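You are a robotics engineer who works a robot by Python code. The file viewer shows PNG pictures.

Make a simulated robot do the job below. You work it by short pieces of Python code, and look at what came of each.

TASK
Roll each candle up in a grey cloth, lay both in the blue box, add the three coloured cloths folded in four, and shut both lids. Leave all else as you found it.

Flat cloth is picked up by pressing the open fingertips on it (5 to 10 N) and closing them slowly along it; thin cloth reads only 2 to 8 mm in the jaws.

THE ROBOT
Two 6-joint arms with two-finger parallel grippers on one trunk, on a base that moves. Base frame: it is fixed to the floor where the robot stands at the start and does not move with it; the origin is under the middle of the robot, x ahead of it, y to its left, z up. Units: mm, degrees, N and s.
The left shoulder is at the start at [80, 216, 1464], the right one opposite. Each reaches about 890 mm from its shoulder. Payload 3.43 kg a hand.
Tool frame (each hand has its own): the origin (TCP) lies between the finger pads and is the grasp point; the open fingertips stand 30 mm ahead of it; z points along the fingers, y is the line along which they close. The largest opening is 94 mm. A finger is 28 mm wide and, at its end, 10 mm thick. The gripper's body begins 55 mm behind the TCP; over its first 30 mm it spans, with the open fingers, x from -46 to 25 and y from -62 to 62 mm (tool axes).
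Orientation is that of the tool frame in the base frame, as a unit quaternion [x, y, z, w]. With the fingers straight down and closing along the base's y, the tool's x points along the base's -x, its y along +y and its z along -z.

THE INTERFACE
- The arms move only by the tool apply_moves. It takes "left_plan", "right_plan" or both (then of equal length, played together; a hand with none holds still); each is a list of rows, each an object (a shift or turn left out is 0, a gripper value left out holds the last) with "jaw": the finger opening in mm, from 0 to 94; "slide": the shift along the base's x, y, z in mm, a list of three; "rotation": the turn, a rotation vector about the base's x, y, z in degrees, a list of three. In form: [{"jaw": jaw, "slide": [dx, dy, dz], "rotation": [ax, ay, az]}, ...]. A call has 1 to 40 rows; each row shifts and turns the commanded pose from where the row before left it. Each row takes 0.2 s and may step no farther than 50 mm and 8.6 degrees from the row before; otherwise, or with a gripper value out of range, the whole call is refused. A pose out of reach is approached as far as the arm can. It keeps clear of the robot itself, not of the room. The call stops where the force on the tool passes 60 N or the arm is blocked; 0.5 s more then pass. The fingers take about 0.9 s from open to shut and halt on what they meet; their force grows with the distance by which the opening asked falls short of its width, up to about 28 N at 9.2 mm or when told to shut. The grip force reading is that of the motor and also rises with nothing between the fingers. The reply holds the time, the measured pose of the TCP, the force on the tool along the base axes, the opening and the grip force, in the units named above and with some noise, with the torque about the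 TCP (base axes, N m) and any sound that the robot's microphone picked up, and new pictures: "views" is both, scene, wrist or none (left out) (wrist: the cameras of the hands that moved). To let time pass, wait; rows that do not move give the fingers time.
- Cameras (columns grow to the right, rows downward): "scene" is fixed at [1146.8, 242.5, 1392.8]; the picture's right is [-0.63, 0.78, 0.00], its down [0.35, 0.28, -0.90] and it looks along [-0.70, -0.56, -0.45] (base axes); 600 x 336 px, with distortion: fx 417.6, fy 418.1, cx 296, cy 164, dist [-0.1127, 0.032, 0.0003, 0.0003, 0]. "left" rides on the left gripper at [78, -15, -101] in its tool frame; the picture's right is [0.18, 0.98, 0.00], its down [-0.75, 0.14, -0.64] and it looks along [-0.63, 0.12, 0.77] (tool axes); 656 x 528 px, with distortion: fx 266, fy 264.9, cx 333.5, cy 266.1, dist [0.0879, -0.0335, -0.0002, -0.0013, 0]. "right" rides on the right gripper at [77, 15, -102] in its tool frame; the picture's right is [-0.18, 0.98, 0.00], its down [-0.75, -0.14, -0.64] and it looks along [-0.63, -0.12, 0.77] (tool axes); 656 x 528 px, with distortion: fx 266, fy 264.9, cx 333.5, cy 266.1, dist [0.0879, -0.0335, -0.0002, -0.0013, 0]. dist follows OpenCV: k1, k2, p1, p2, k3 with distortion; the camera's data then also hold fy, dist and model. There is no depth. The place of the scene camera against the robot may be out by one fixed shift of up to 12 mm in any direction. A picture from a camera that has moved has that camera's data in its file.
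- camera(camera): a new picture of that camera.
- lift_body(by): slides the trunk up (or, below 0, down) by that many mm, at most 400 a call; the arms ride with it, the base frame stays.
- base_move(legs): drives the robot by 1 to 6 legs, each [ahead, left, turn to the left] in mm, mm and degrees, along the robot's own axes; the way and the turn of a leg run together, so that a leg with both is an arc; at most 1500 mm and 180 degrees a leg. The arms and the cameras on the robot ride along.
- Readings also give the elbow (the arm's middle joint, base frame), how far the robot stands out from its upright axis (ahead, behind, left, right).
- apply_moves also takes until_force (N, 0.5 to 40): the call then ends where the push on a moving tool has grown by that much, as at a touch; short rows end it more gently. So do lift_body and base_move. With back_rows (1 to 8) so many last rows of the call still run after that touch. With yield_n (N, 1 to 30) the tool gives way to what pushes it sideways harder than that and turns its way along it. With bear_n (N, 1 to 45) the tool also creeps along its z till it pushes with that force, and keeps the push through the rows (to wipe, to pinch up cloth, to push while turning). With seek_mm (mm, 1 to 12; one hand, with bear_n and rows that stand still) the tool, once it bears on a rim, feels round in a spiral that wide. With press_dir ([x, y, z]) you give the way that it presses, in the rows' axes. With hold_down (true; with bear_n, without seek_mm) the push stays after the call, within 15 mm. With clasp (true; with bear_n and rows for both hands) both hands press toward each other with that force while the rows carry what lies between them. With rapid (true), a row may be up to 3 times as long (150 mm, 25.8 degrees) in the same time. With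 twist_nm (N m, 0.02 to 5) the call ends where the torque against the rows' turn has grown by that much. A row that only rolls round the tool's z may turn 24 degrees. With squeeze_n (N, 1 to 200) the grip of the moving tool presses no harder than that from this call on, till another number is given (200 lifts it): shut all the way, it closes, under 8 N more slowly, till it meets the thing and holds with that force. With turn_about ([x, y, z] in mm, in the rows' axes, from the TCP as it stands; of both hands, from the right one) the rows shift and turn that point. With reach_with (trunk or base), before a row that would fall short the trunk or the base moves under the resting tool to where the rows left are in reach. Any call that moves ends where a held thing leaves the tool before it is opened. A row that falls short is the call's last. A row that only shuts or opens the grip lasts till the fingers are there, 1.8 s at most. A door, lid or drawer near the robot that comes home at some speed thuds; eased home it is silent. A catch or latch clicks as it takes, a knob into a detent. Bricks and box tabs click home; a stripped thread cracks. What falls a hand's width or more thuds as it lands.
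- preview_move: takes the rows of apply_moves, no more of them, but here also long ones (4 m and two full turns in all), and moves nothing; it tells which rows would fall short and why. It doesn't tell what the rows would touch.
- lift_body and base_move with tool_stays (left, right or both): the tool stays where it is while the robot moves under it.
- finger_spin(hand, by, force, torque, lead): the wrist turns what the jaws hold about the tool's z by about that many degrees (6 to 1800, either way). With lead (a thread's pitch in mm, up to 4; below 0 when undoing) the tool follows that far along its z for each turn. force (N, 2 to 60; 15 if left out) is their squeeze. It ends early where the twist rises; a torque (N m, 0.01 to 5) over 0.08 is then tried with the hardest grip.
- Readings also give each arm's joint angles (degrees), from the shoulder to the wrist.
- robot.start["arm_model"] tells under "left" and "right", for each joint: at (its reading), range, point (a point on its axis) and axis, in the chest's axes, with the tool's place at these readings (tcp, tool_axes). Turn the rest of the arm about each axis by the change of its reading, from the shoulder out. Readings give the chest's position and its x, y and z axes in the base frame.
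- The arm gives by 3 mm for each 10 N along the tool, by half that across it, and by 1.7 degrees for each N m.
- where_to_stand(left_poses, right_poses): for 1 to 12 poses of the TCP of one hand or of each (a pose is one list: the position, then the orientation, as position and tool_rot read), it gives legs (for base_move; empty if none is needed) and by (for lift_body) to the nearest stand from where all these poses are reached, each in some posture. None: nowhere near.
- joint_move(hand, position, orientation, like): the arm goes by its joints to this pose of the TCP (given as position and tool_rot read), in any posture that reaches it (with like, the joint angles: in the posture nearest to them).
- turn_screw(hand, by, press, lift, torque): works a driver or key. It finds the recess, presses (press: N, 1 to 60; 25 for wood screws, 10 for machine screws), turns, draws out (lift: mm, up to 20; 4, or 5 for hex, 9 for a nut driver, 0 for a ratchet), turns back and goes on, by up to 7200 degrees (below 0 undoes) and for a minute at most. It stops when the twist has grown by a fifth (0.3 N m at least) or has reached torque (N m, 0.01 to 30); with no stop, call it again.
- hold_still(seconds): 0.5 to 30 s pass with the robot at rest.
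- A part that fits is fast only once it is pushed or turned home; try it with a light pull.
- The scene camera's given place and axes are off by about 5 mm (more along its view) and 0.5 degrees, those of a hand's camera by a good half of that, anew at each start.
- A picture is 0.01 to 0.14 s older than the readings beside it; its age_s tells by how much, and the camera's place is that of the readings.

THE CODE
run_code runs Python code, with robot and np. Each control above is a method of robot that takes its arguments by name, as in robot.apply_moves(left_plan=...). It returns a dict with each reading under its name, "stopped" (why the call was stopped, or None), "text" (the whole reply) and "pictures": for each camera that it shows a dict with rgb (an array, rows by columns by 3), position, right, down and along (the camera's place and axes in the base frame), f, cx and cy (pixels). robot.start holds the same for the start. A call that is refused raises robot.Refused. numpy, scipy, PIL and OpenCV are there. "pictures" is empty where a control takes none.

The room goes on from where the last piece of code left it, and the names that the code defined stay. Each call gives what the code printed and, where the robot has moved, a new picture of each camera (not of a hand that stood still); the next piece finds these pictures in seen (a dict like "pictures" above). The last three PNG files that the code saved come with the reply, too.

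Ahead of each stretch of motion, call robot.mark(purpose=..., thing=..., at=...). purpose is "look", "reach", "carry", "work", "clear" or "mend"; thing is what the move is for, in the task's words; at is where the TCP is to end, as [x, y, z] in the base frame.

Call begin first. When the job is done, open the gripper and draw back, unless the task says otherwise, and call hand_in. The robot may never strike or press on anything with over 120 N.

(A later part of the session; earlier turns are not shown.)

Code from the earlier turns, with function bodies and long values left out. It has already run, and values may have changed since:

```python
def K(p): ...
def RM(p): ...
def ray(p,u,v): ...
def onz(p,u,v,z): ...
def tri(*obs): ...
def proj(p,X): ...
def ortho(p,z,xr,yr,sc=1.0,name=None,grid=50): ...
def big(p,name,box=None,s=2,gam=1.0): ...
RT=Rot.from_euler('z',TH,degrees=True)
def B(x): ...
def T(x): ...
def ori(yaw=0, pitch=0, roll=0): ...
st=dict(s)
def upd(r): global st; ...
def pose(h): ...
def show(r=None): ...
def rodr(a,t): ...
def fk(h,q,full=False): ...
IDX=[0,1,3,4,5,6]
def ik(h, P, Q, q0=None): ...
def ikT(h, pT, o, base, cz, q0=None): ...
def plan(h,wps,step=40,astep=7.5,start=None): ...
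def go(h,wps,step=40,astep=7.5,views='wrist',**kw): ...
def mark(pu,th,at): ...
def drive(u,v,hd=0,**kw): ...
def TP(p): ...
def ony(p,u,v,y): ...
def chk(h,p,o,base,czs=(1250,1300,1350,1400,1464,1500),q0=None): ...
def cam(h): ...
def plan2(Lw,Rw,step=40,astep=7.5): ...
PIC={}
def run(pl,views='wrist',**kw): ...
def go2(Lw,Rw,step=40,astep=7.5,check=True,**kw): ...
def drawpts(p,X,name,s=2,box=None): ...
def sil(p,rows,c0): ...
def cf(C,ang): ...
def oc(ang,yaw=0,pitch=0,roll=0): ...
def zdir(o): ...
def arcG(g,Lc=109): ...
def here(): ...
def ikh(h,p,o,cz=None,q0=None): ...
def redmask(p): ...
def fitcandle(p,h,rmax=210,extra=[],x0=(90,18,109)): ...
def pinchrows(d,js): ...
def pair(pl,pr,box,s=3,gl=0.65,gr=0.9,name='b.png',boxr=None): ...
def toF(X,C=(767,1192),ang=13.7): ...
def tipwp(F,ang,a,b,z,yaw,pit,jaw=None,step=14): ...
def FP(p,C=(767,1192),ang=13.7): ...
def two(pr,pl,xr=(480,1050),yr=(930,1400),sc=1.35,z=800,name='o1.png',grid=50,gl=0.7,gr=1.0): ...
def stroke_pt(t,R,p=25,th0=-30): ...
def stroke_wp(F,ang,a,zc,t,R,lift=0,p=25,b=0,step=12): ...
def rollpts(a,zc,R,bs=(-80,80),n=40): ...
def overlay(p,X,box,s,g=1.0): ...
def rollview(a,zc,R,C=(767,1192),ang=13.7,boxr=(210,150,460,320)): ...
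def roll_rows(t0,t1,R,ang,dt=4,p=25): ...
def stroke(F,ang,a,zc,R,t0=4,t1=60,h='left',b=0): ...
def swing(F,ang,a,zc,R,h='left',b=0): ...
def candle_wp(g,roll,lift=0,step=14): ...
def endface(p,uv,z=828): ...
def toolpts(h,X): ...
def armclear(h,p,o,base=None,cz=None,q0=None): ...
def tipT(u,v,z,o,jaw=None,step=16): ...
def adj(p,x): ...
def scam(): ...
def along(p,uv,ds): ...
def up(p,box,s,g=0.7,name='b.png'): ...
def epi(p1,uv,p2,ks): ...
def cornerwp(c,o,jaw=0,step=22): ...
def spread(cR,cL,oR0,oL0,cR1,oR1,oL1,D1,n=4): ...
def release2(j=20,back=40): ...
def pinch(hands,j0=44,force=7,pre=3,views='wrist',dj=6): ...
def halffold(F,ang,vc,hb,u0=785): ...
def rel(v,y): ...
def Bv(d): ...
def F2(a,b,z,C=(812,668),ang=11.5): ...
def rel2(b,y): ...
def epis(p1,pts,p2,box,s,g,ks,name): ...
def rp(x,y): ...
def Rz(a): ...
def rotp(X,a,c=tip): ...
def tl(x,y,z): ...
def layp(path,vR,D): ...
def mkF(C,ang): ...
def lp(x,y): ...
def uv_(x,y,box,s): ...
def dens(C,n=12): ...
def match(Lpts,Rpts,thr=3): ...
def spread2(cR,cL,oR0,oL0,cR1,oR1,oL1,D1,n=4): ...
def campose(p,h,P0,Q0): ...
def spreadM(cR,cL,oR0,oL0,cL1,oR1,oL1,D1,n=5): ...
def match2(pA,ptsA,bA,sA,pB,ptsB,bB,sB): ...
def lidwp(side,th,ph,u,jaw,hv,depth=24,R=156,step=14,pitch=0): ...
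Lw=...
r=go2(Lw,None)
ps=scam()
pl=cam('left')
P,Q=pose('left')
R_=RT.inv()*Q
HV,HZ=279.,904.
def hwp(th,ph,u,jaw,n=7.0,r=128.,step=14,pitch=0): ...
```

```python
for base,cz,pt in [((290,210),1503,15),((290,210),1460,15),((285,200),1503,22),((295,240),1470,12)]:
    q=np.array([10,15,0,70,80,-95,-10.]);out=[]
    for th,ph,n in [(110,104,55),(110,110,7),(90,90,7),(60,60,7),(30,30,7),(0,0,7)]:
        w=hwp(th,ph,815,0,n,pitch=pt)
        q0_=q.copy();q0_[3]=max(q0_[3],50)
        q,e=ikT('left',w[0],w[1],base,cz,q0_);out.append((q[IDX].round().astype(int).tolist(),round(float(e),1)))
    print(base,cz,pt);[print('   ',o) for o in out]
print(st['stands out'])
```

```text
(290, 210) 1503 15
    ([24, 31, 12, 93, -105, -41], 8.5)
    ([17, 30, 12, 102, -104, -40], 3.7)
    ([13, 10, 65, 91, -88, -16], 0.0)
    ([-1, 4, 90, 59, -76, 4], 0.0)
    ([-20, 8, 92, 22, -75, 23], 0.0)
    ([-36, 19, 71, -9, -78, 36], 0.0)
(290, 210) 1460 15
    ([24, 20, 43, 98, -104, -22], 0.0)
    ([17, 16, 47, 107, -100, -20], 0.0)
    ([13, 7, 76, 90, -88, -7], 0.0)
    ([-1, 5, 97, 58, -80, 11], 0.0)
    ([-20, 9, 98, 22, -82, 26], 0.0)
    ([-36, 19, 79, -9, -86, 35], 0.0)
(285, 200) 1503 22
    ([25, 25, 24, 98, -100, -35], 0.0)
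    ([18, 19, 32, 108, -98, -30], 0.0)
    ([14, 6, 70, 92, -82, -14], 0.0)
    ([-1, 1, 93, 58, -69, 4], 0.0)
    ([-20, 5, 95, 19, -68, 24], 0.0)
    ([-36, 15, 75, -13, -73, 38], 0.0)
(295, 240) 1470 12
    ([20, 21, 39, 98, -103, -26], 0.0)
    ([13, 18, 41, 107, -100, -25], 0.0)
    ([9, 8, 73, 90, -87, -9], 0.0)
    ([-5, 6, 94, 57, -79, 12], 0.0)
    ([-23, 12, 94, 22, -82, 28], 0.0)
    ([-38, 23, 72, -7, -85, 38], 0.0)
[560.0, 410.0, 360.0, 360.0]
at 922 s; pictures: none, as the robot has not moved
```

```python
P,Q=pose('left');pL=T(P);zL=zdir(Q)
mark('clear','right lid',[735,255,1120])
Lw=[(pL+[0,0,4],None,48,8),(pL+[0,-6,8]-38*zL,ori(0,0,-36),48,14),([722,165,1020],ori(0,8,-16),44,30),([735,255,1122],ori(0,16,-14),40,35)]
Rw=[(None,None,60),([520,-140,1030],None,60),([525,-210,1045],ori(25,28,0),60),([528,-270,1060],ori(10,28,0),60)]
print([armclear('left',w[0],w[1] or Q,q0=np.array(st['left_joint angles'],float))['clear'] for w in Lw])
r=go2(Lw,Rw,views='none')
if r:
    mark('reach','left lid handle',[807,403,995])
    r=drive(290,215)
    r=upd(robot.lift_body(by=-44));show(r)
    w=hwp(110.6,106,815,40,58,pitch=15)
    Lw=[tipT(825,405,1030,ori(0,15,-55),40,30),(w[0],w[1],40,30)]
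    r=go2(Lw,None,astep=8.2)
    if r:
        pl=cam('left');big(pl,'l.png',(100,0,600,330),2.4,0.6)
```

```text
[78, 100, 162, 177]
PREVIEW: right hand would fall short: row 8, 9, 10, 11, 12 (row 8: the arm would meet the robot's body; short by 16.0 mm and 6.0 degrees; no clear posture reaches the last pose from here; it does with the base 0.0 mm ahead and 100.0 to the left; it does with the tool turned by [1.0, 15.0, -1.0] degrees about the base axes; with reach_with the robot looks for a place from which the rows are in reach)
at 922 s; pictures: scene
```

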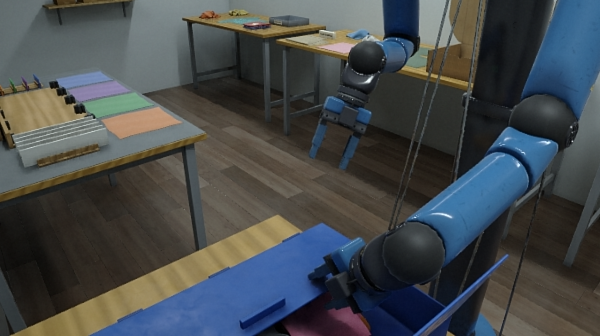

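```python
Lw=[(pL+[0,0,4],None,48,8),(pL+[0,-6,8]-38*zL,ori(0,0,-36),48,14),([722,165,1020],ori(0,8,-16),44,30),([735,255,1122],ori(0,16,-14),40,35)]
Rw=[(None,None,60),([545,-125,1032],ori(45,26,0),60),([580,-185,1048],ori(32,23,0),60),([605,-245,1062],ori(20,20,0),60)]
mark('clear','right lid',[735,255,1122])
r=go2(Lw,Rw,views='none')
if r:
    mark('reach','left lid handle',[807,403,995])
    r=drive(290,215)
    r=upd(robot.lift_body(by=-44));show(r)
    w=hwp(110.6,106,815,40,58,pitch=15)
    Lw=[tipT(825,405,1030,ori(0,15,-55),40,30),(w[0],w[1],40,30)]
    r=go2(Lw,None,astep=8.2)
    if r:
        pl=cam('left');big(pl,'l.png',(100,0,600,330),2.4,0.6)
```

```text
t 924.9 stopped None
  left T [ 734.5  255.2 1120.6] z [ 0.27 -0.23 -0.93] y [ 0.    0.97 -0.24] F [-1.8 -0.7  1.7] w 39.8 g 0.0 q [3.4, 13.2, 0.0, 112.0, 15.2, -109.2, 5.1]
  right T [ 605.8 -245.2 1062.3] z [ 0.34 -0.   -0.94] y [-0.32  0.94 -0.12] F [ 1.  -2.3  2.1] w 59.5 g 0.1 q [20.0, -10.6, 0.0, 128.2, 6.6, -98.8, -37.5]
  base T [198.4  61.4] 0.5 chest z 1503.8
t 927.0 stopped None
  left T [ 833.3  401.1 1119.6] z [ 0.27 -0.24 -0.93] y [ 0.01  0.97 -0.24] F [-1.  -0.   1.3] w 39.8 g 0.0 q [3.3, 13.2, 0.0, 111.9, 15.2, -109.1, 5.1]
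  right T [ 698.6  -98.  1062.1] z [ 0.34 -0.01 -0.94] y [-0.31  0.94 -0.12] F [ 0.6 -1.7  0.5] w 59.5 g 0.1 q [20.0, -10.6, 0.0, 128.2, 6.6, -98.7, -37.5]
  base T [298.7 210.6] -0.5 chest z 1503.8
t 928.1 stopped None
  left T [ 832.1  398.5 1076.8] z [ 0.27 -0.23 -0.93] y [ 0.01  0.97 -0.24] F [-1.2 -0.2  1.6] w 39.8 g 0.1 q [3.3, 13.3, 0.0, 111.9, 15.2, -109.1, 5.1]
  right T [ 697.2 -100.4 1018.6] z [ 0.34 -0.   -0.94] y [-0.31  0.94 -0.12] F [ 1.9 -1.4 -0.2] w 59.5 g 0.1 q [20.1, -10.6, 0.0, 128.2, 6.6, -98.7, -37.6]
  base T [298.5 210.3] -0.5 chest z 1459.9
t 931.2 stopped None
  left T [807.6 406.2 995.1] z [ 0.26 -0.93  0.26] y [ 0.   -0.27 -0.96] F [-0.3  1.3  3.4] w 39.8 g 0.0 q [24.7, 19.6, 0.0, 40.7, 99.4, -105.1, -23.1]
  right T [ 697.8  -99.9 1017.9] z [ 0.34 -0.   -0.94] y [-0.31  0.94 -0.12] F [ 1.8 -0.4 -0.4] w 59.5 g 0.0 q [20.0, -10.6, 0.0, 128.2, 6.6, -98.7, -37.6]
  base T [298.5 210.3] -0.5 chest z 1459.9
at 931 s; pictures: scene, right, left, l.png
```

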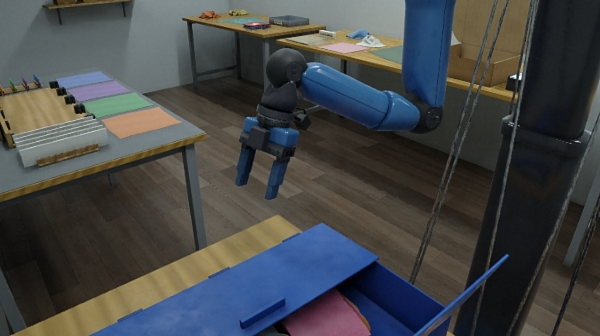

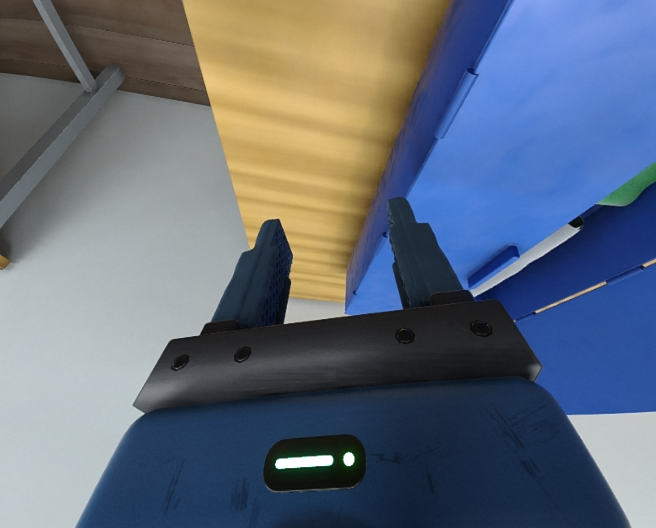

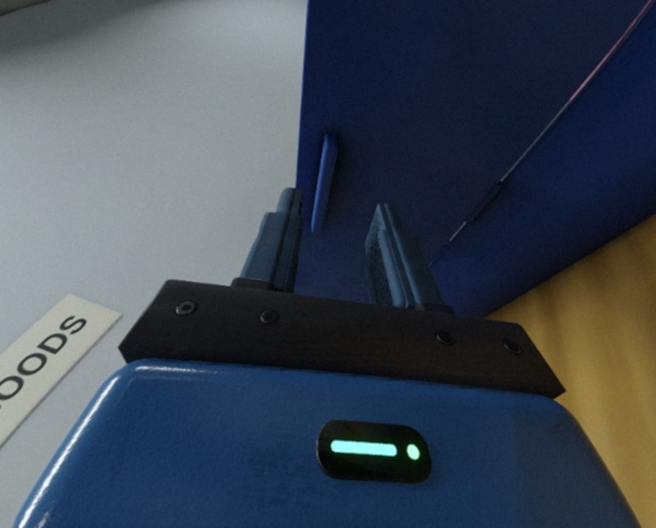

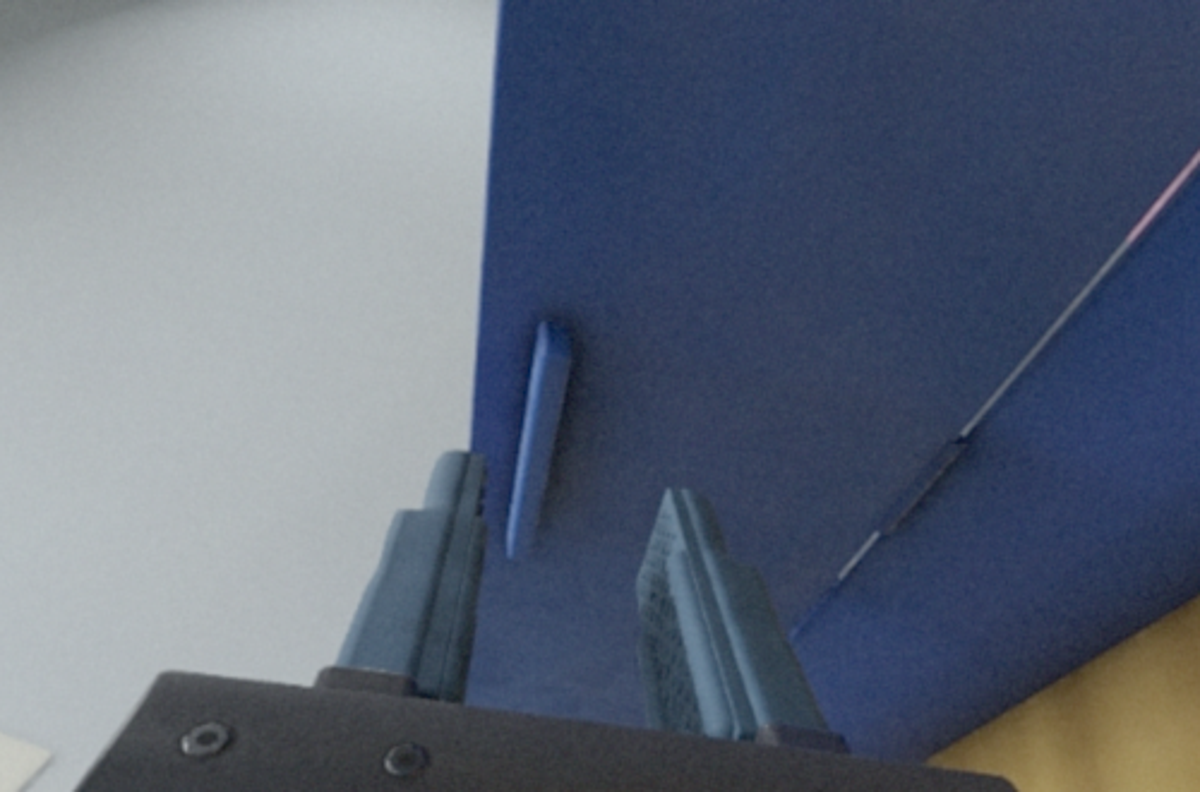

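```python
pr=cam('right');pl=cam('left')
up(pl,(285,115,365,250),8,0.5,'l.png')
def line2(pA,a,pB,b,us=(720,830)):
    o1,d1=ray(pA,*a[0]);_,d2=ray(pA,*a[1]);n1=np.cross(d1,d2)
    o2,e1=ray(pB,*b[0]);_,e2=ray(pB,*b[1]);n2=np.cross(e1,e2)
    return [np.linalg.solve(np.array([n1,n2,[1,0,0]]),[n1@o1,n2@o2,u]).round(1) for u in us]
print('edge',line2(pl,[(308,0),(296,186)],pr,[(570,414),(655,412)],(800,900)))
print('hinge',line2(pl,[(600,63),(450,240)],pr,[(537,313),(605,284)],(800,900)))
for th in (110.6,):
    t=np.radians(th);a=np.array([0,-np.cos(t),np.sin(t)]);nn=np.array([0,np.sin(t),np.cos(t)]);H=np.array([0,HV,HZ])
    for nm,(x,y),n in [('foot near',(330,134),4),('top near',(333,148),21),('top far',(315,232),21),('edge',(300,120),4)]:
        o,d=ray(pl,x,y);k=(n-(o-H)@nn)/(d@nn);X=o+k*d;print(nm,X.round(1),'r',((X-H)@a).round(1))
```

```text
edge [array([ 800. ,  320.2, 1049.2]), array([ 900. ,  324.7, 1047. ])]
hinge [array([800. , 275.2, 903.3]), array([900. , 275.5, 903.4])]
foot near [ 795.6  329.3 1026.5] r 132.3
top near [ 793.7  344.9 1019.6] r 131.4
top far [ 865.3  345.5 1021.1] r 133.0
edge [ 790.5  335.8 1043.6] r 150.7
at 931 s; pictures: l.png
```

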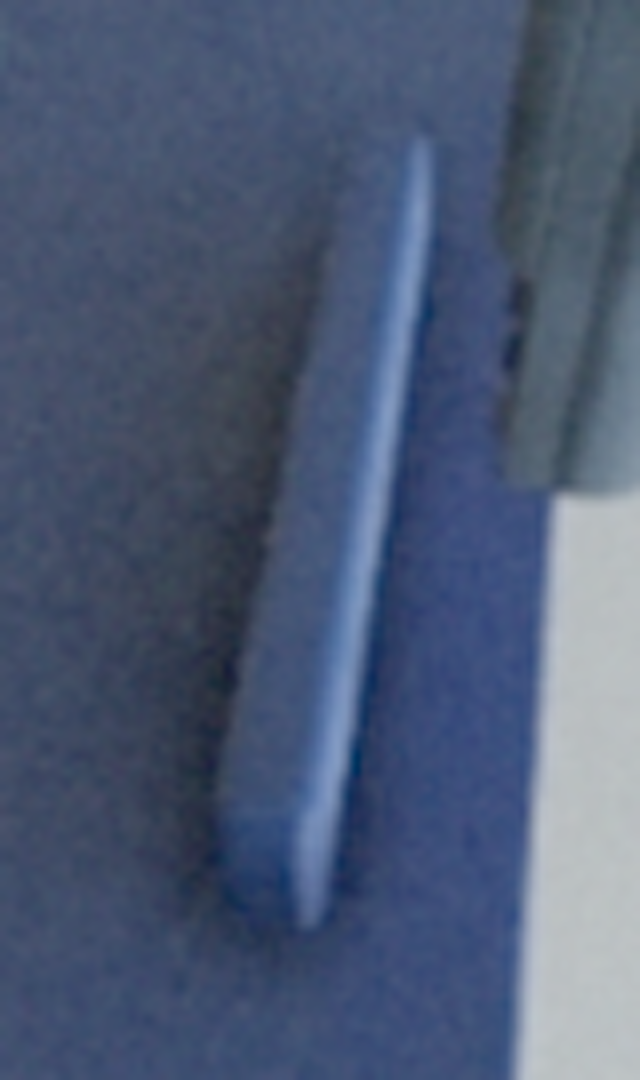

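```python
HV,HZ=275.5,903.5
th=109;t=np.radians(th);a=np.array([0,-np.cos(t),np.sin(t)]);nn=np.array([0,np.sin(t),np.cos(t)]);H=np.array([0,HV,HZ])
for nm,(x,y),n in [('top near',uv_(272,815,(285,115,365,250),8),21),('top mid',uv_(325,480,(285,115,365,250),8),21),('edge',(300,120),4)]:
    o,d=ray(pl,x,y);k=(n-(o-H)@nn)/(d@nn);X=o+k*d;print(nm,X.round(1),'r',((X-H)@a).round(1))
RH=131
Lw=[hwp(109,107,822,30,30,RH,16,15),hwp(109,107,822,30,7.6,RH,9,15),hwp(105,105,822,30,7.6,RH,6,15)]
mark('reach','left lid handle',Lw[-1][0])
r=go2(Lw,None)
if r: up(PIC['left'],(260,100,420,310),5,0.5,'l.png')
```

```text
top near [ 797.9  338.7 1022.5] r 133.1
top mid [ 828.7  338.5 1021.9] r 132.5
edge [ 794.3  328.9 1046.2] r 152.3
t 933.0 stopped None
  left T [ 813.9  345.2 1020.6] z [ 0.26 -0.93  0.25] y [ 0.   -0.26 -0.97] F [-0.4  2.9  2.8] w 29.5 g 0.1 q [16.4, 12.5, 0.0, 57.1, 103.6, -95.7, -15.6]
  right T [ 697.3 -100.  1018.1] z [ 0.34 -0.   -0.94] y [-0.31  0.94 -0.12] F [1.6 0.1 0.7] w 59.5 g 0.0 q [20.0, -10.6, 0.0, 128.2, 6.6, -98.7, -37.6]
  base T [298.4 210.4] -0.5 chest z 1459.9
at 933 s; pictures: scene, left, l.png
```

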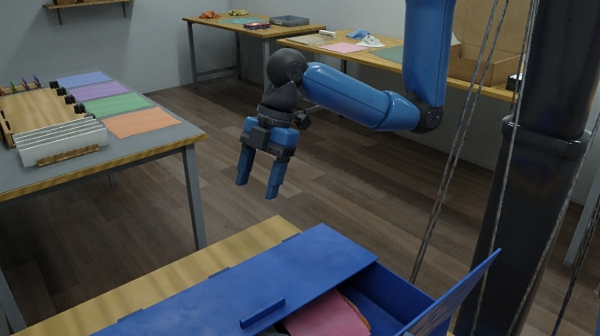

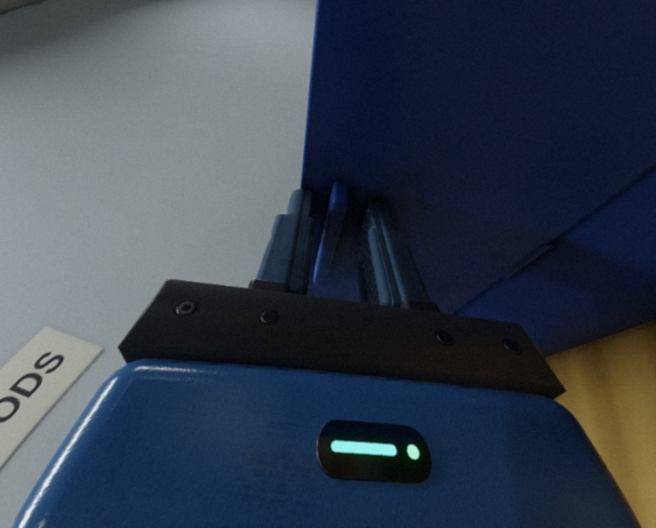

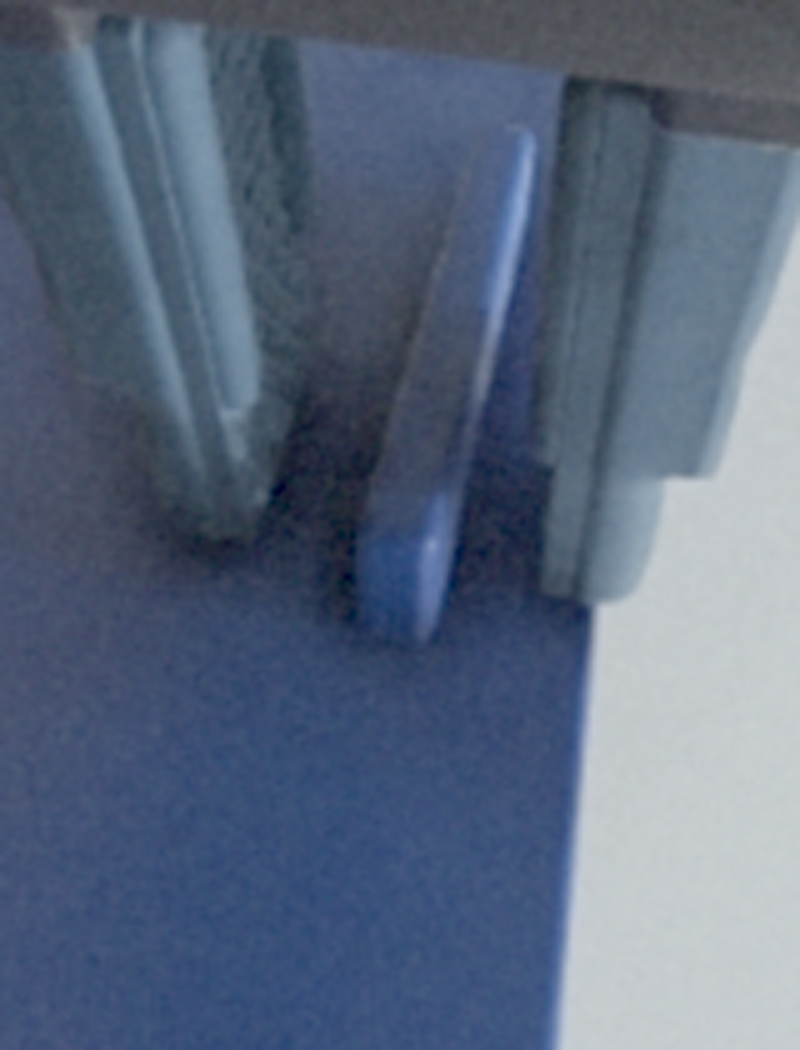

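```python
mark('work','left lid (shut)',hwp(60,60,822,0,7.6,RH,14,15)[0])
r=run({'left_plan':[dict(jaw=0)]*2},views='none',squeeze_n=9)
Lw=[hwp(th,th,822,0,7.6,RH,16,15) for th in (98,91,84,77,70,63)]
r=go2(Lw,None)
if r: up(PIC['left'],(260,100,420,310),5,0.5,'l.png')
```

```text
t 935.2 stopped None
  left T [ 814.   345.8 1022.3] z [ 0.26 -0.93  0.25] y [-0.   -0.26 -0.97] F [1.1 3.4 5.1] w 7.8 g 21.2 q [16.4, 12.3, 0.0, 57.8, 103.5, -95.5, -15.0]
  right T [ 697.1  -99.8 1018.1] z [ 0.34 -0.   -0.94] y [-0.31  0.94 -0.12] F [ 1.2 -0.1  1. ] w 59.5 g 0.0 q [20.0, -10.6, 0.0, 128.2, 6.6, -98.7, -37.6]
  base T [298.4 210.4] -0.5 chest z 1459.9
t 938.0 stopped None
  left T [ 813.3  247.3 1036.9] z [ 0.26 -0.86 -0.44] y [ 0.    0.46 -0.89] F [-2.  -0.2  4.3] w 7.8 g 21.4 q [0.0, 4.4, 0.0, 97.0, 60.6, -80.2, 10.0]
  right T [ 696.9 -100.3 1018.2] z [ 0.34 -0.   -0.94] y [-0.31  0.94 -0.12] F [ 1.4 -1.2  1.6] w 59.5 g 0.0 q [20.0, -10.6, 0.0, 128.2, 6.6, -98.7, -37.6]
  base T [298.5 210.3] -0.5 chest z 1459.8
at 938 s; pictures: scene, left, l.png
```

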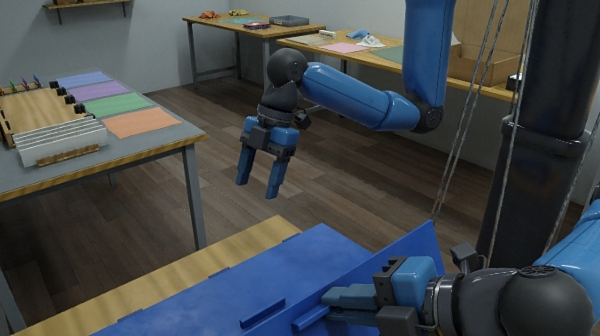

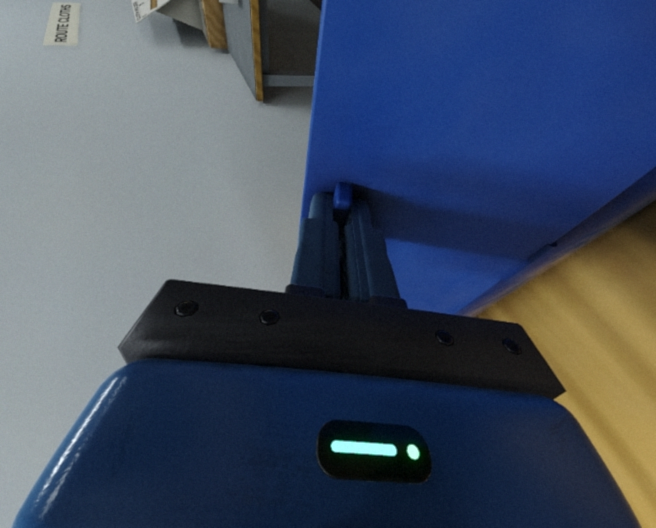

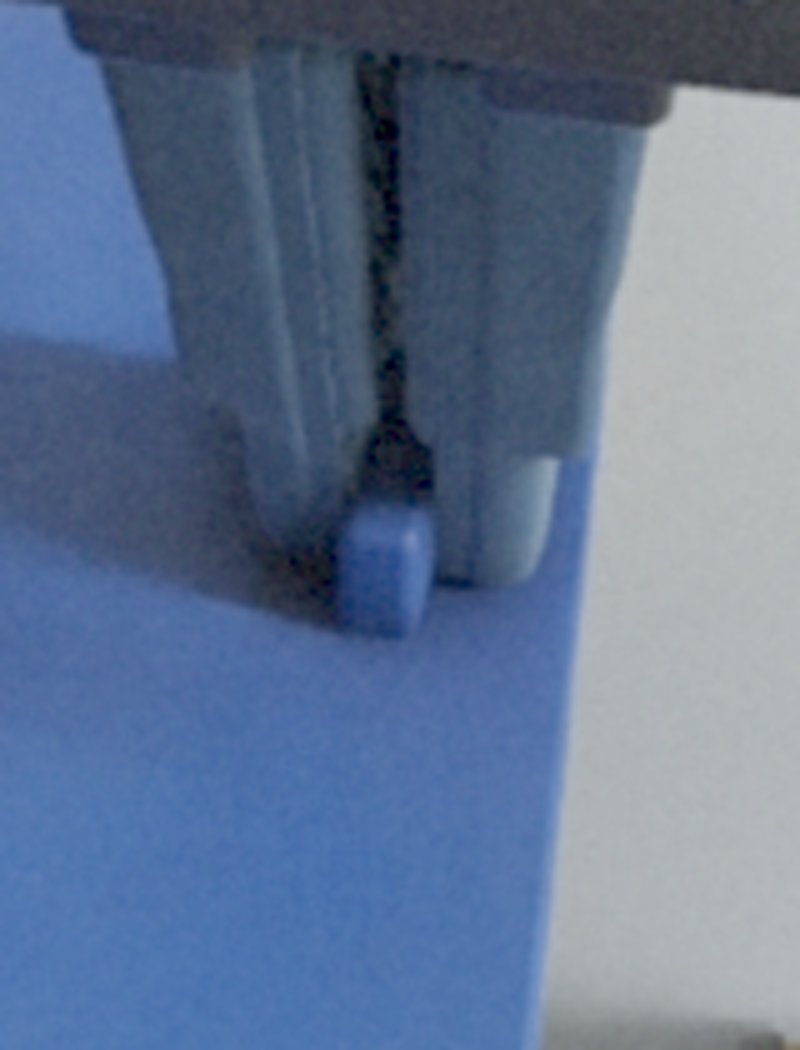

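```python
Lw=[hwp(th,th,822,0,7.6,RH,16,15) for th in (56,49,42,35,28,21,15,10,6)]
mark('work','left lid (shut)',hwp(0,0,822,0,7.6,RH,14,15)[0])
r=go2(Lw,None,views='none')
if r:
    r=go2([hwp(th,th,822,0,7.6,RH,4,15) for th in (4,2,0,-2)],None,until_force=7)
    print(r['text'][:900])
    ps=scam();big(ps,'s.png',(200,190,500,336),4,0.8);big(PIC['left'],'l.png',(100,0,600,330),2,0.6)
```

```text
t 941.1 stopped None
  left T [812.7 148.9 951.6] z [ 0.26 -0.1  -0.96] y [ 0.01  0.99 -0.1 ] F [-3.8 -0.2  0.4] w 7.8 g 21.1 q [-33.5, 17.0, 0.0, 84.0, -3.4, -85.3, 33.9]
  right T [ 696.7 -100.4 1018.3] z [ 0.34 -0.   -0.94] y [-0.31  0.94 -0.12] F [ 0.4 -2.   0.6] w 59.5 g 0.1 q [20.0, -10.6, 0.0, 128.2, 6.6, -98.7, -37.6]
  base T [298.4 210.4] -0.5 chest z 1459.8
t 943.2 stopped stopped in row 7 (left hand): the force on the tool changed by as much as was asked; the commanded pose now lies on the row's line, as far along as the tool got
  left T [814.1 144.2 938.3] z [ 0.25  0.01 -0.97] y [0.01 1.   0.01] F [-4.   0.5  0.9] w 7.8 g 21.3 q [-36.0, 20.1, 0.0, 77.4, -8.9, -86.2, 35.5]
  right T [ 696.8 -100.  1018.3] z [ 0.34 -0.   -0.94] y [-0.31  0.94 -0.12] F [-0.1 -1.9  1. ] w 59.5 g 0.0 q [20.0, -10.6, 0.0, 128.2, 6.6, -98.7, -37.6]
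  base T [298.6 210.3] -0.5 chest z 1459.8
   heard click
time: 943.2
left_position: [826.4, -23.9, 938.3]
left_tool_rot: [0.105, 0.987, -0.006, 0.125]
left_force: [-3.8, 1.3, 0.9]
left_ft_torque: [-0.3, 0.09, -0.02]
left_width: 7.8
left_grip_force: 21.3
left_joint angles: [-36.0, 20.1, 0.0, 77.4, -8.9, -86.2, 35.5]
left_elbow: [562.0, 221.0, 1132.0]
right_position: [662.0, -239.2, 1018.3]
right_tool_rot: [-0.066, 0.983, -0.048, 0.166]
right_force: [-0.5, -1.8, 1.0]
right_ft_torque: [0.28, -0.04, 0.2]
right_width: 59.5
right_grip_force: 0.0
right_joint angles: [20.0, -10.6, 0.0, 128.2, 6.6, -98.7, -37.6]
right_elbow: [341.0, -66.0, 1097.0]
left joints allow a turn about the tool's z of: [200.0, -130.0]
trunk travel left (down, up): [-791.0, 49.0]
robot x, y, heading: [335.0, 145.4, -12.2]
stands out: [550.0, 410.0, 330.0, 360.0]
chest position: [332.2, 145.2, 1459.8]
chest axes: [[0.9786, -0.206, 0.0005], [0.206, 0.9786, 0.0], [-0.0005, 0.0001,
at 943 s; pictures: scene, left, s.png, l.png
```

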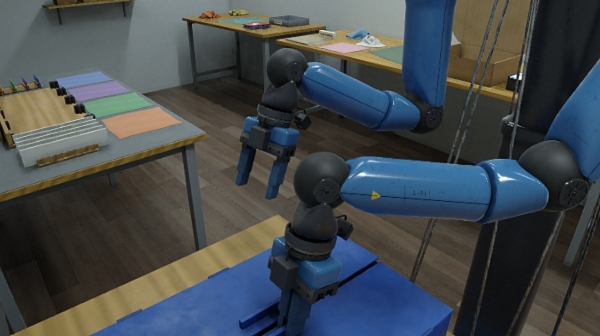

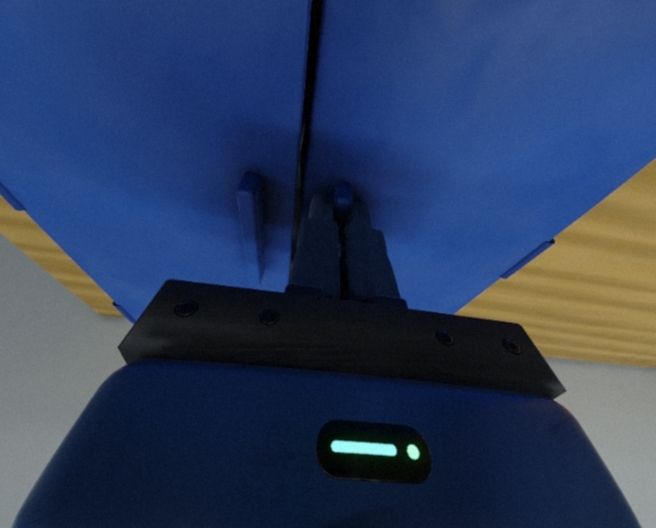

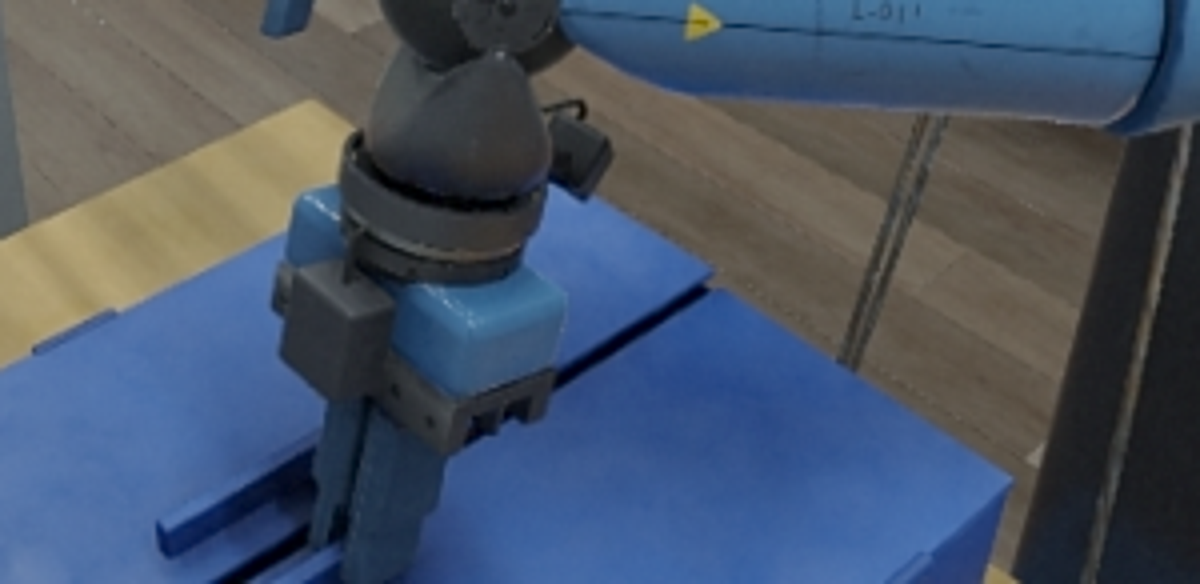

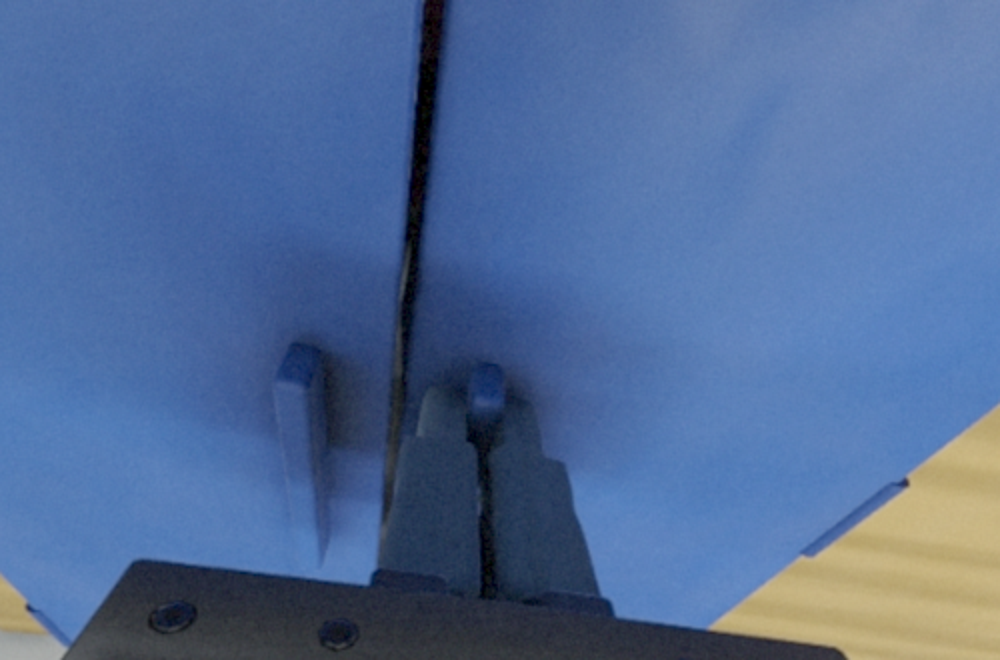

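```python
P,Q=pose('left');pL=T(P)
mark('clear','left lid handle',pL+[-8,0,30])
Lw=[(pL+[0,0,0.5],None,20),(pL+[0,0,1],None,20),(pL+[-8,0,30],None,20,15)]
r=go2(Lw,None,views='none',squeeze_n=200)
mark('work','right lid (press home)',[755,104,936])
op=ori(0,8,0)
r=go2([tipT(775,112,936,op,0,25),tipT(760,104,918,op,0,12)],None,views='none')
r=go2([tipT(760,104,899,op,0,2)],None,until_force=22,check=False)
print([l for l in r['text'].split('\n') if 'heard' in l])
ps=scam();big(ps,'s.png',(200,190,500,336),4,0.8);big(PIC['left'],'l.png',(100,0,600,330),2,0.6)
```

```text
t 944.9 stopped None
  left T [808.1 144.4 968. ] z [ 0.25  0.02 -0.97] y [-0.    1.    0.02] F [-0.6  1.3  0.8] w 19.8 g 0.0 q [-36.7, 19.5, 0.0, 83.5, -9.7, -91.8, 35.6]
  right T [ 697.2 -100.  1018.1] z [ 0.34 -0.   -0.94] y [-0.31  0.94 -0.12] F [ 0.6 -1.7  1.2] w 59.5 g 0.1 q [20.0, -10.6, 0.0, 128.2, 6.6, -98.7, -37.6]
  base T [298.4 210.4] -0.5 chest z 1459.9
t 946.4 stopped None
  left T [756.5 103.9 947.8] z [ 0.14  0.   -0.99] y [-0.01  1.    0.  ] F [-0.5 -0.6  1.6] w 0.0 g 22.0 q [-42.4, 19.5, 0.0, 80.8, -5.7, -94.2, 42.2]
  right T [ 697.2 -100.3 1018. ] z [ 0.34 -0.   -0.94] y [-0.31  0.94 -0.12] F [ 0.4 -1.8  1.2] w 59.5 g 0.0 q [20.0, -10.6, 0.0, 128.2, 6.6, -98.7, -37.6]
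  base T [298.5 210.3] -0.5 chest z 1459.9
t 948.7 stopped None
  left T [756.4 104.3 936.6] z [ 0.14 -0.   -0.99] y [ 0.  1. -0.] F [ 0.4  4.2 18.8] w 0.0 g 21.5 q [-42.3, 19.6, 0.0, 78.5, -5.5, -92.0, 41.8]
  right T [ 696.1  -99.2 1018.8] z [ 0.34 -0.01 -0.94] y [-0.31  0.94 -0.12] F [ 0.6 -2.3  0.5] w 59.5 g 0.0 q [20.0, -10.6, 0.0, 128.1, 6.6, -98.6, -37.6]
  base T [298.5 210.3] -0.5 chest z 1460.1
   heard click
['heard: click']
at 949 s; pictures: scene, left, s.png, l.png
```

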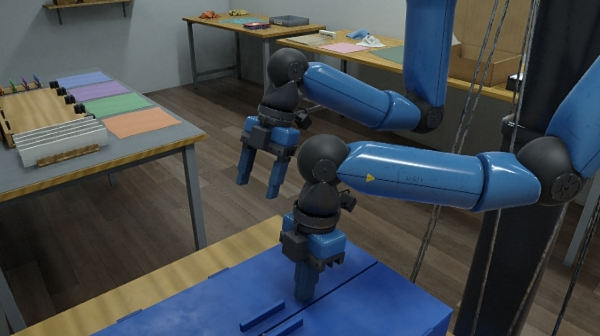

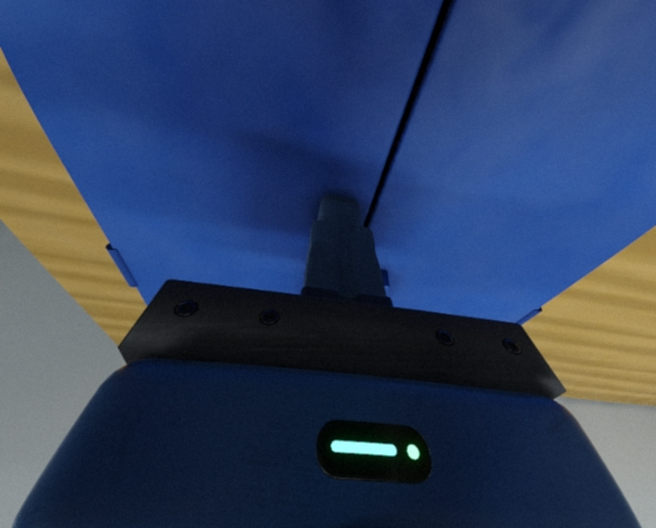

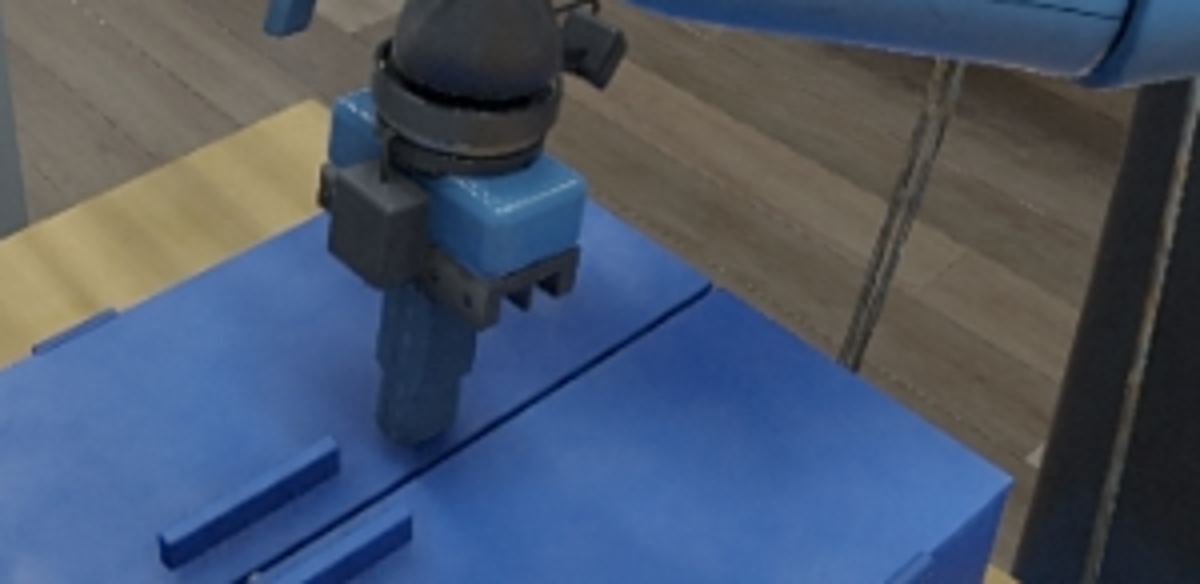

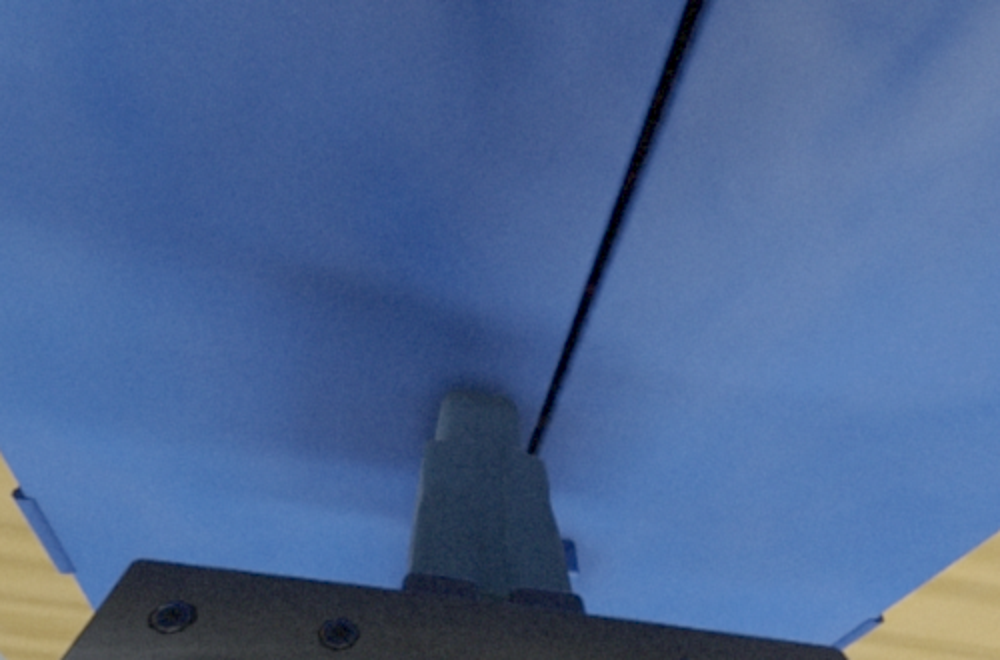

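```python
mark('clear','right lid',[720,300,1070])
r=go2([([754,104,975],None,20,15),([720,300,1070],ori(0,16,0),70)],None)
print(r['text'] if isinstance(r,dict) else r)
robot.hold_still(seconds=1.0)
p=robot.camera(camera='scene')['pictures']['scene']
from PIL import Image
Image.fromarray(p['rgb']).resize((1800,1008),Image.LANCZOS).save('final_scene.png')
```

```text
t 951.0 stopped None
  left T [ 719.5  298.9 1061.9] z [ 0.27 -0.01 -0.96] y [ 0.    1.   -0.01] F [-0.5  0.3  0.6] w 69.8 g 0.0 q [-23.3, -0.1, 0.0, 127.2, -6.3, -112.3, 20.2]
  right T [ 697.4 -100.3 1018. ] z [ 0.34 -0.   -0.94] y [-0.31  0.94 -0.12] F [ 0.7 -1.   0.4] w 59.5 g 0.0 q [20.0, -10.6, 0.0, 128.2, 6.6, -98.7, -37.6]
  base T [298.5 210.3] -0.5 chest z 1459.9
time: 951.0
left_position: [765.2, 146.8, 1061.9]
left_tool_rot: [0.102, 0.985, -0.018, 0.136]
left_force: [-0.4, 0.4, 0.6]
left_ft_torque: [-0.09, -0.2, -0.09]
left_width: 69.8
left_grip_force: 0.0
left_joint angles: [-23.3, -0.1, 0.0, 127.2, -6.3, -112.3, 20.2]
left_elbow: [485.0, 319.0, 1098.0]
right_position: [662.6, -239.6, 1018.0]
right_tool_rot: [-0.066, 0.983, -0.048, 0.166]
right_force: [0.5, -1.1, 0.4]
right_ft_torque: [0.12, 0.14, 0.19]
right_width: 59.5
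right_grip_force: 0.0
right_joint angles: [20.0, -10.6, 0.0, 128.2, 6.6, -98.7, -37.6]
right_elbow: [341.0, -66.0, 1097.0]
left joints allow a turn about the tool's z of: [190.0, -150.0]
trunk travel left (down, up): [-791.0, 49.0]
robot x, y, heading: [334.9, 145.4, -12.2]
stands out: [450.0, 410.0, 330.0, 360.0]
chest position: [333.2, 144.5, 1459.9]
chest axes: [[0.9785, -0.206, -0.0004], [0.206, 0.9785, 0.0003], [0.0003, -0.0004, 1.0]]
at 952 s; pictures: scene, left, final_scene.png
```

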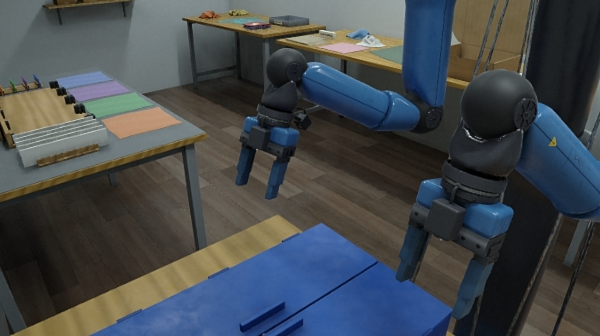

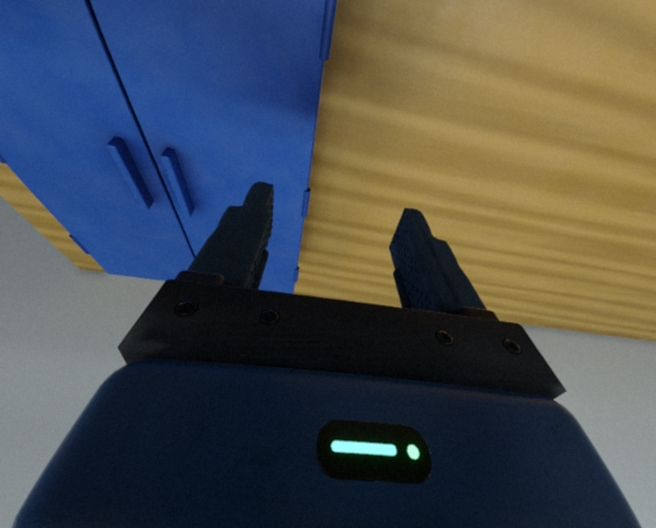

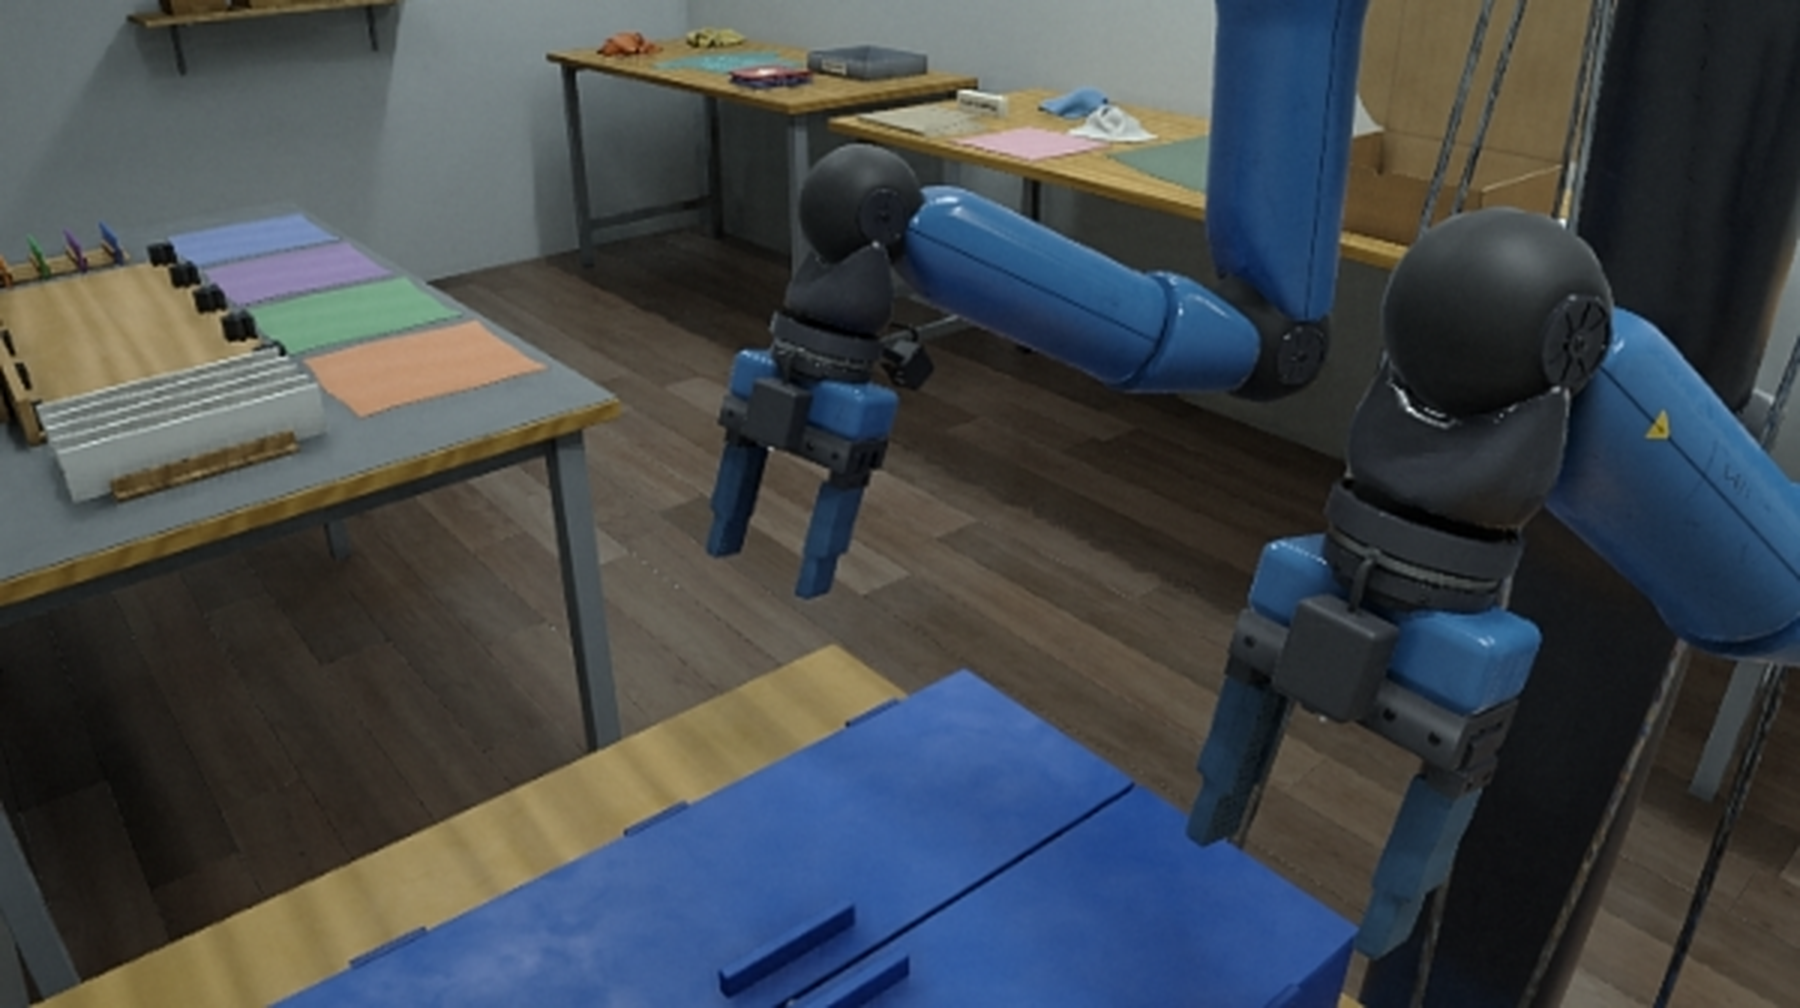

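Request:
hand_in()

```text
Handed in.
```

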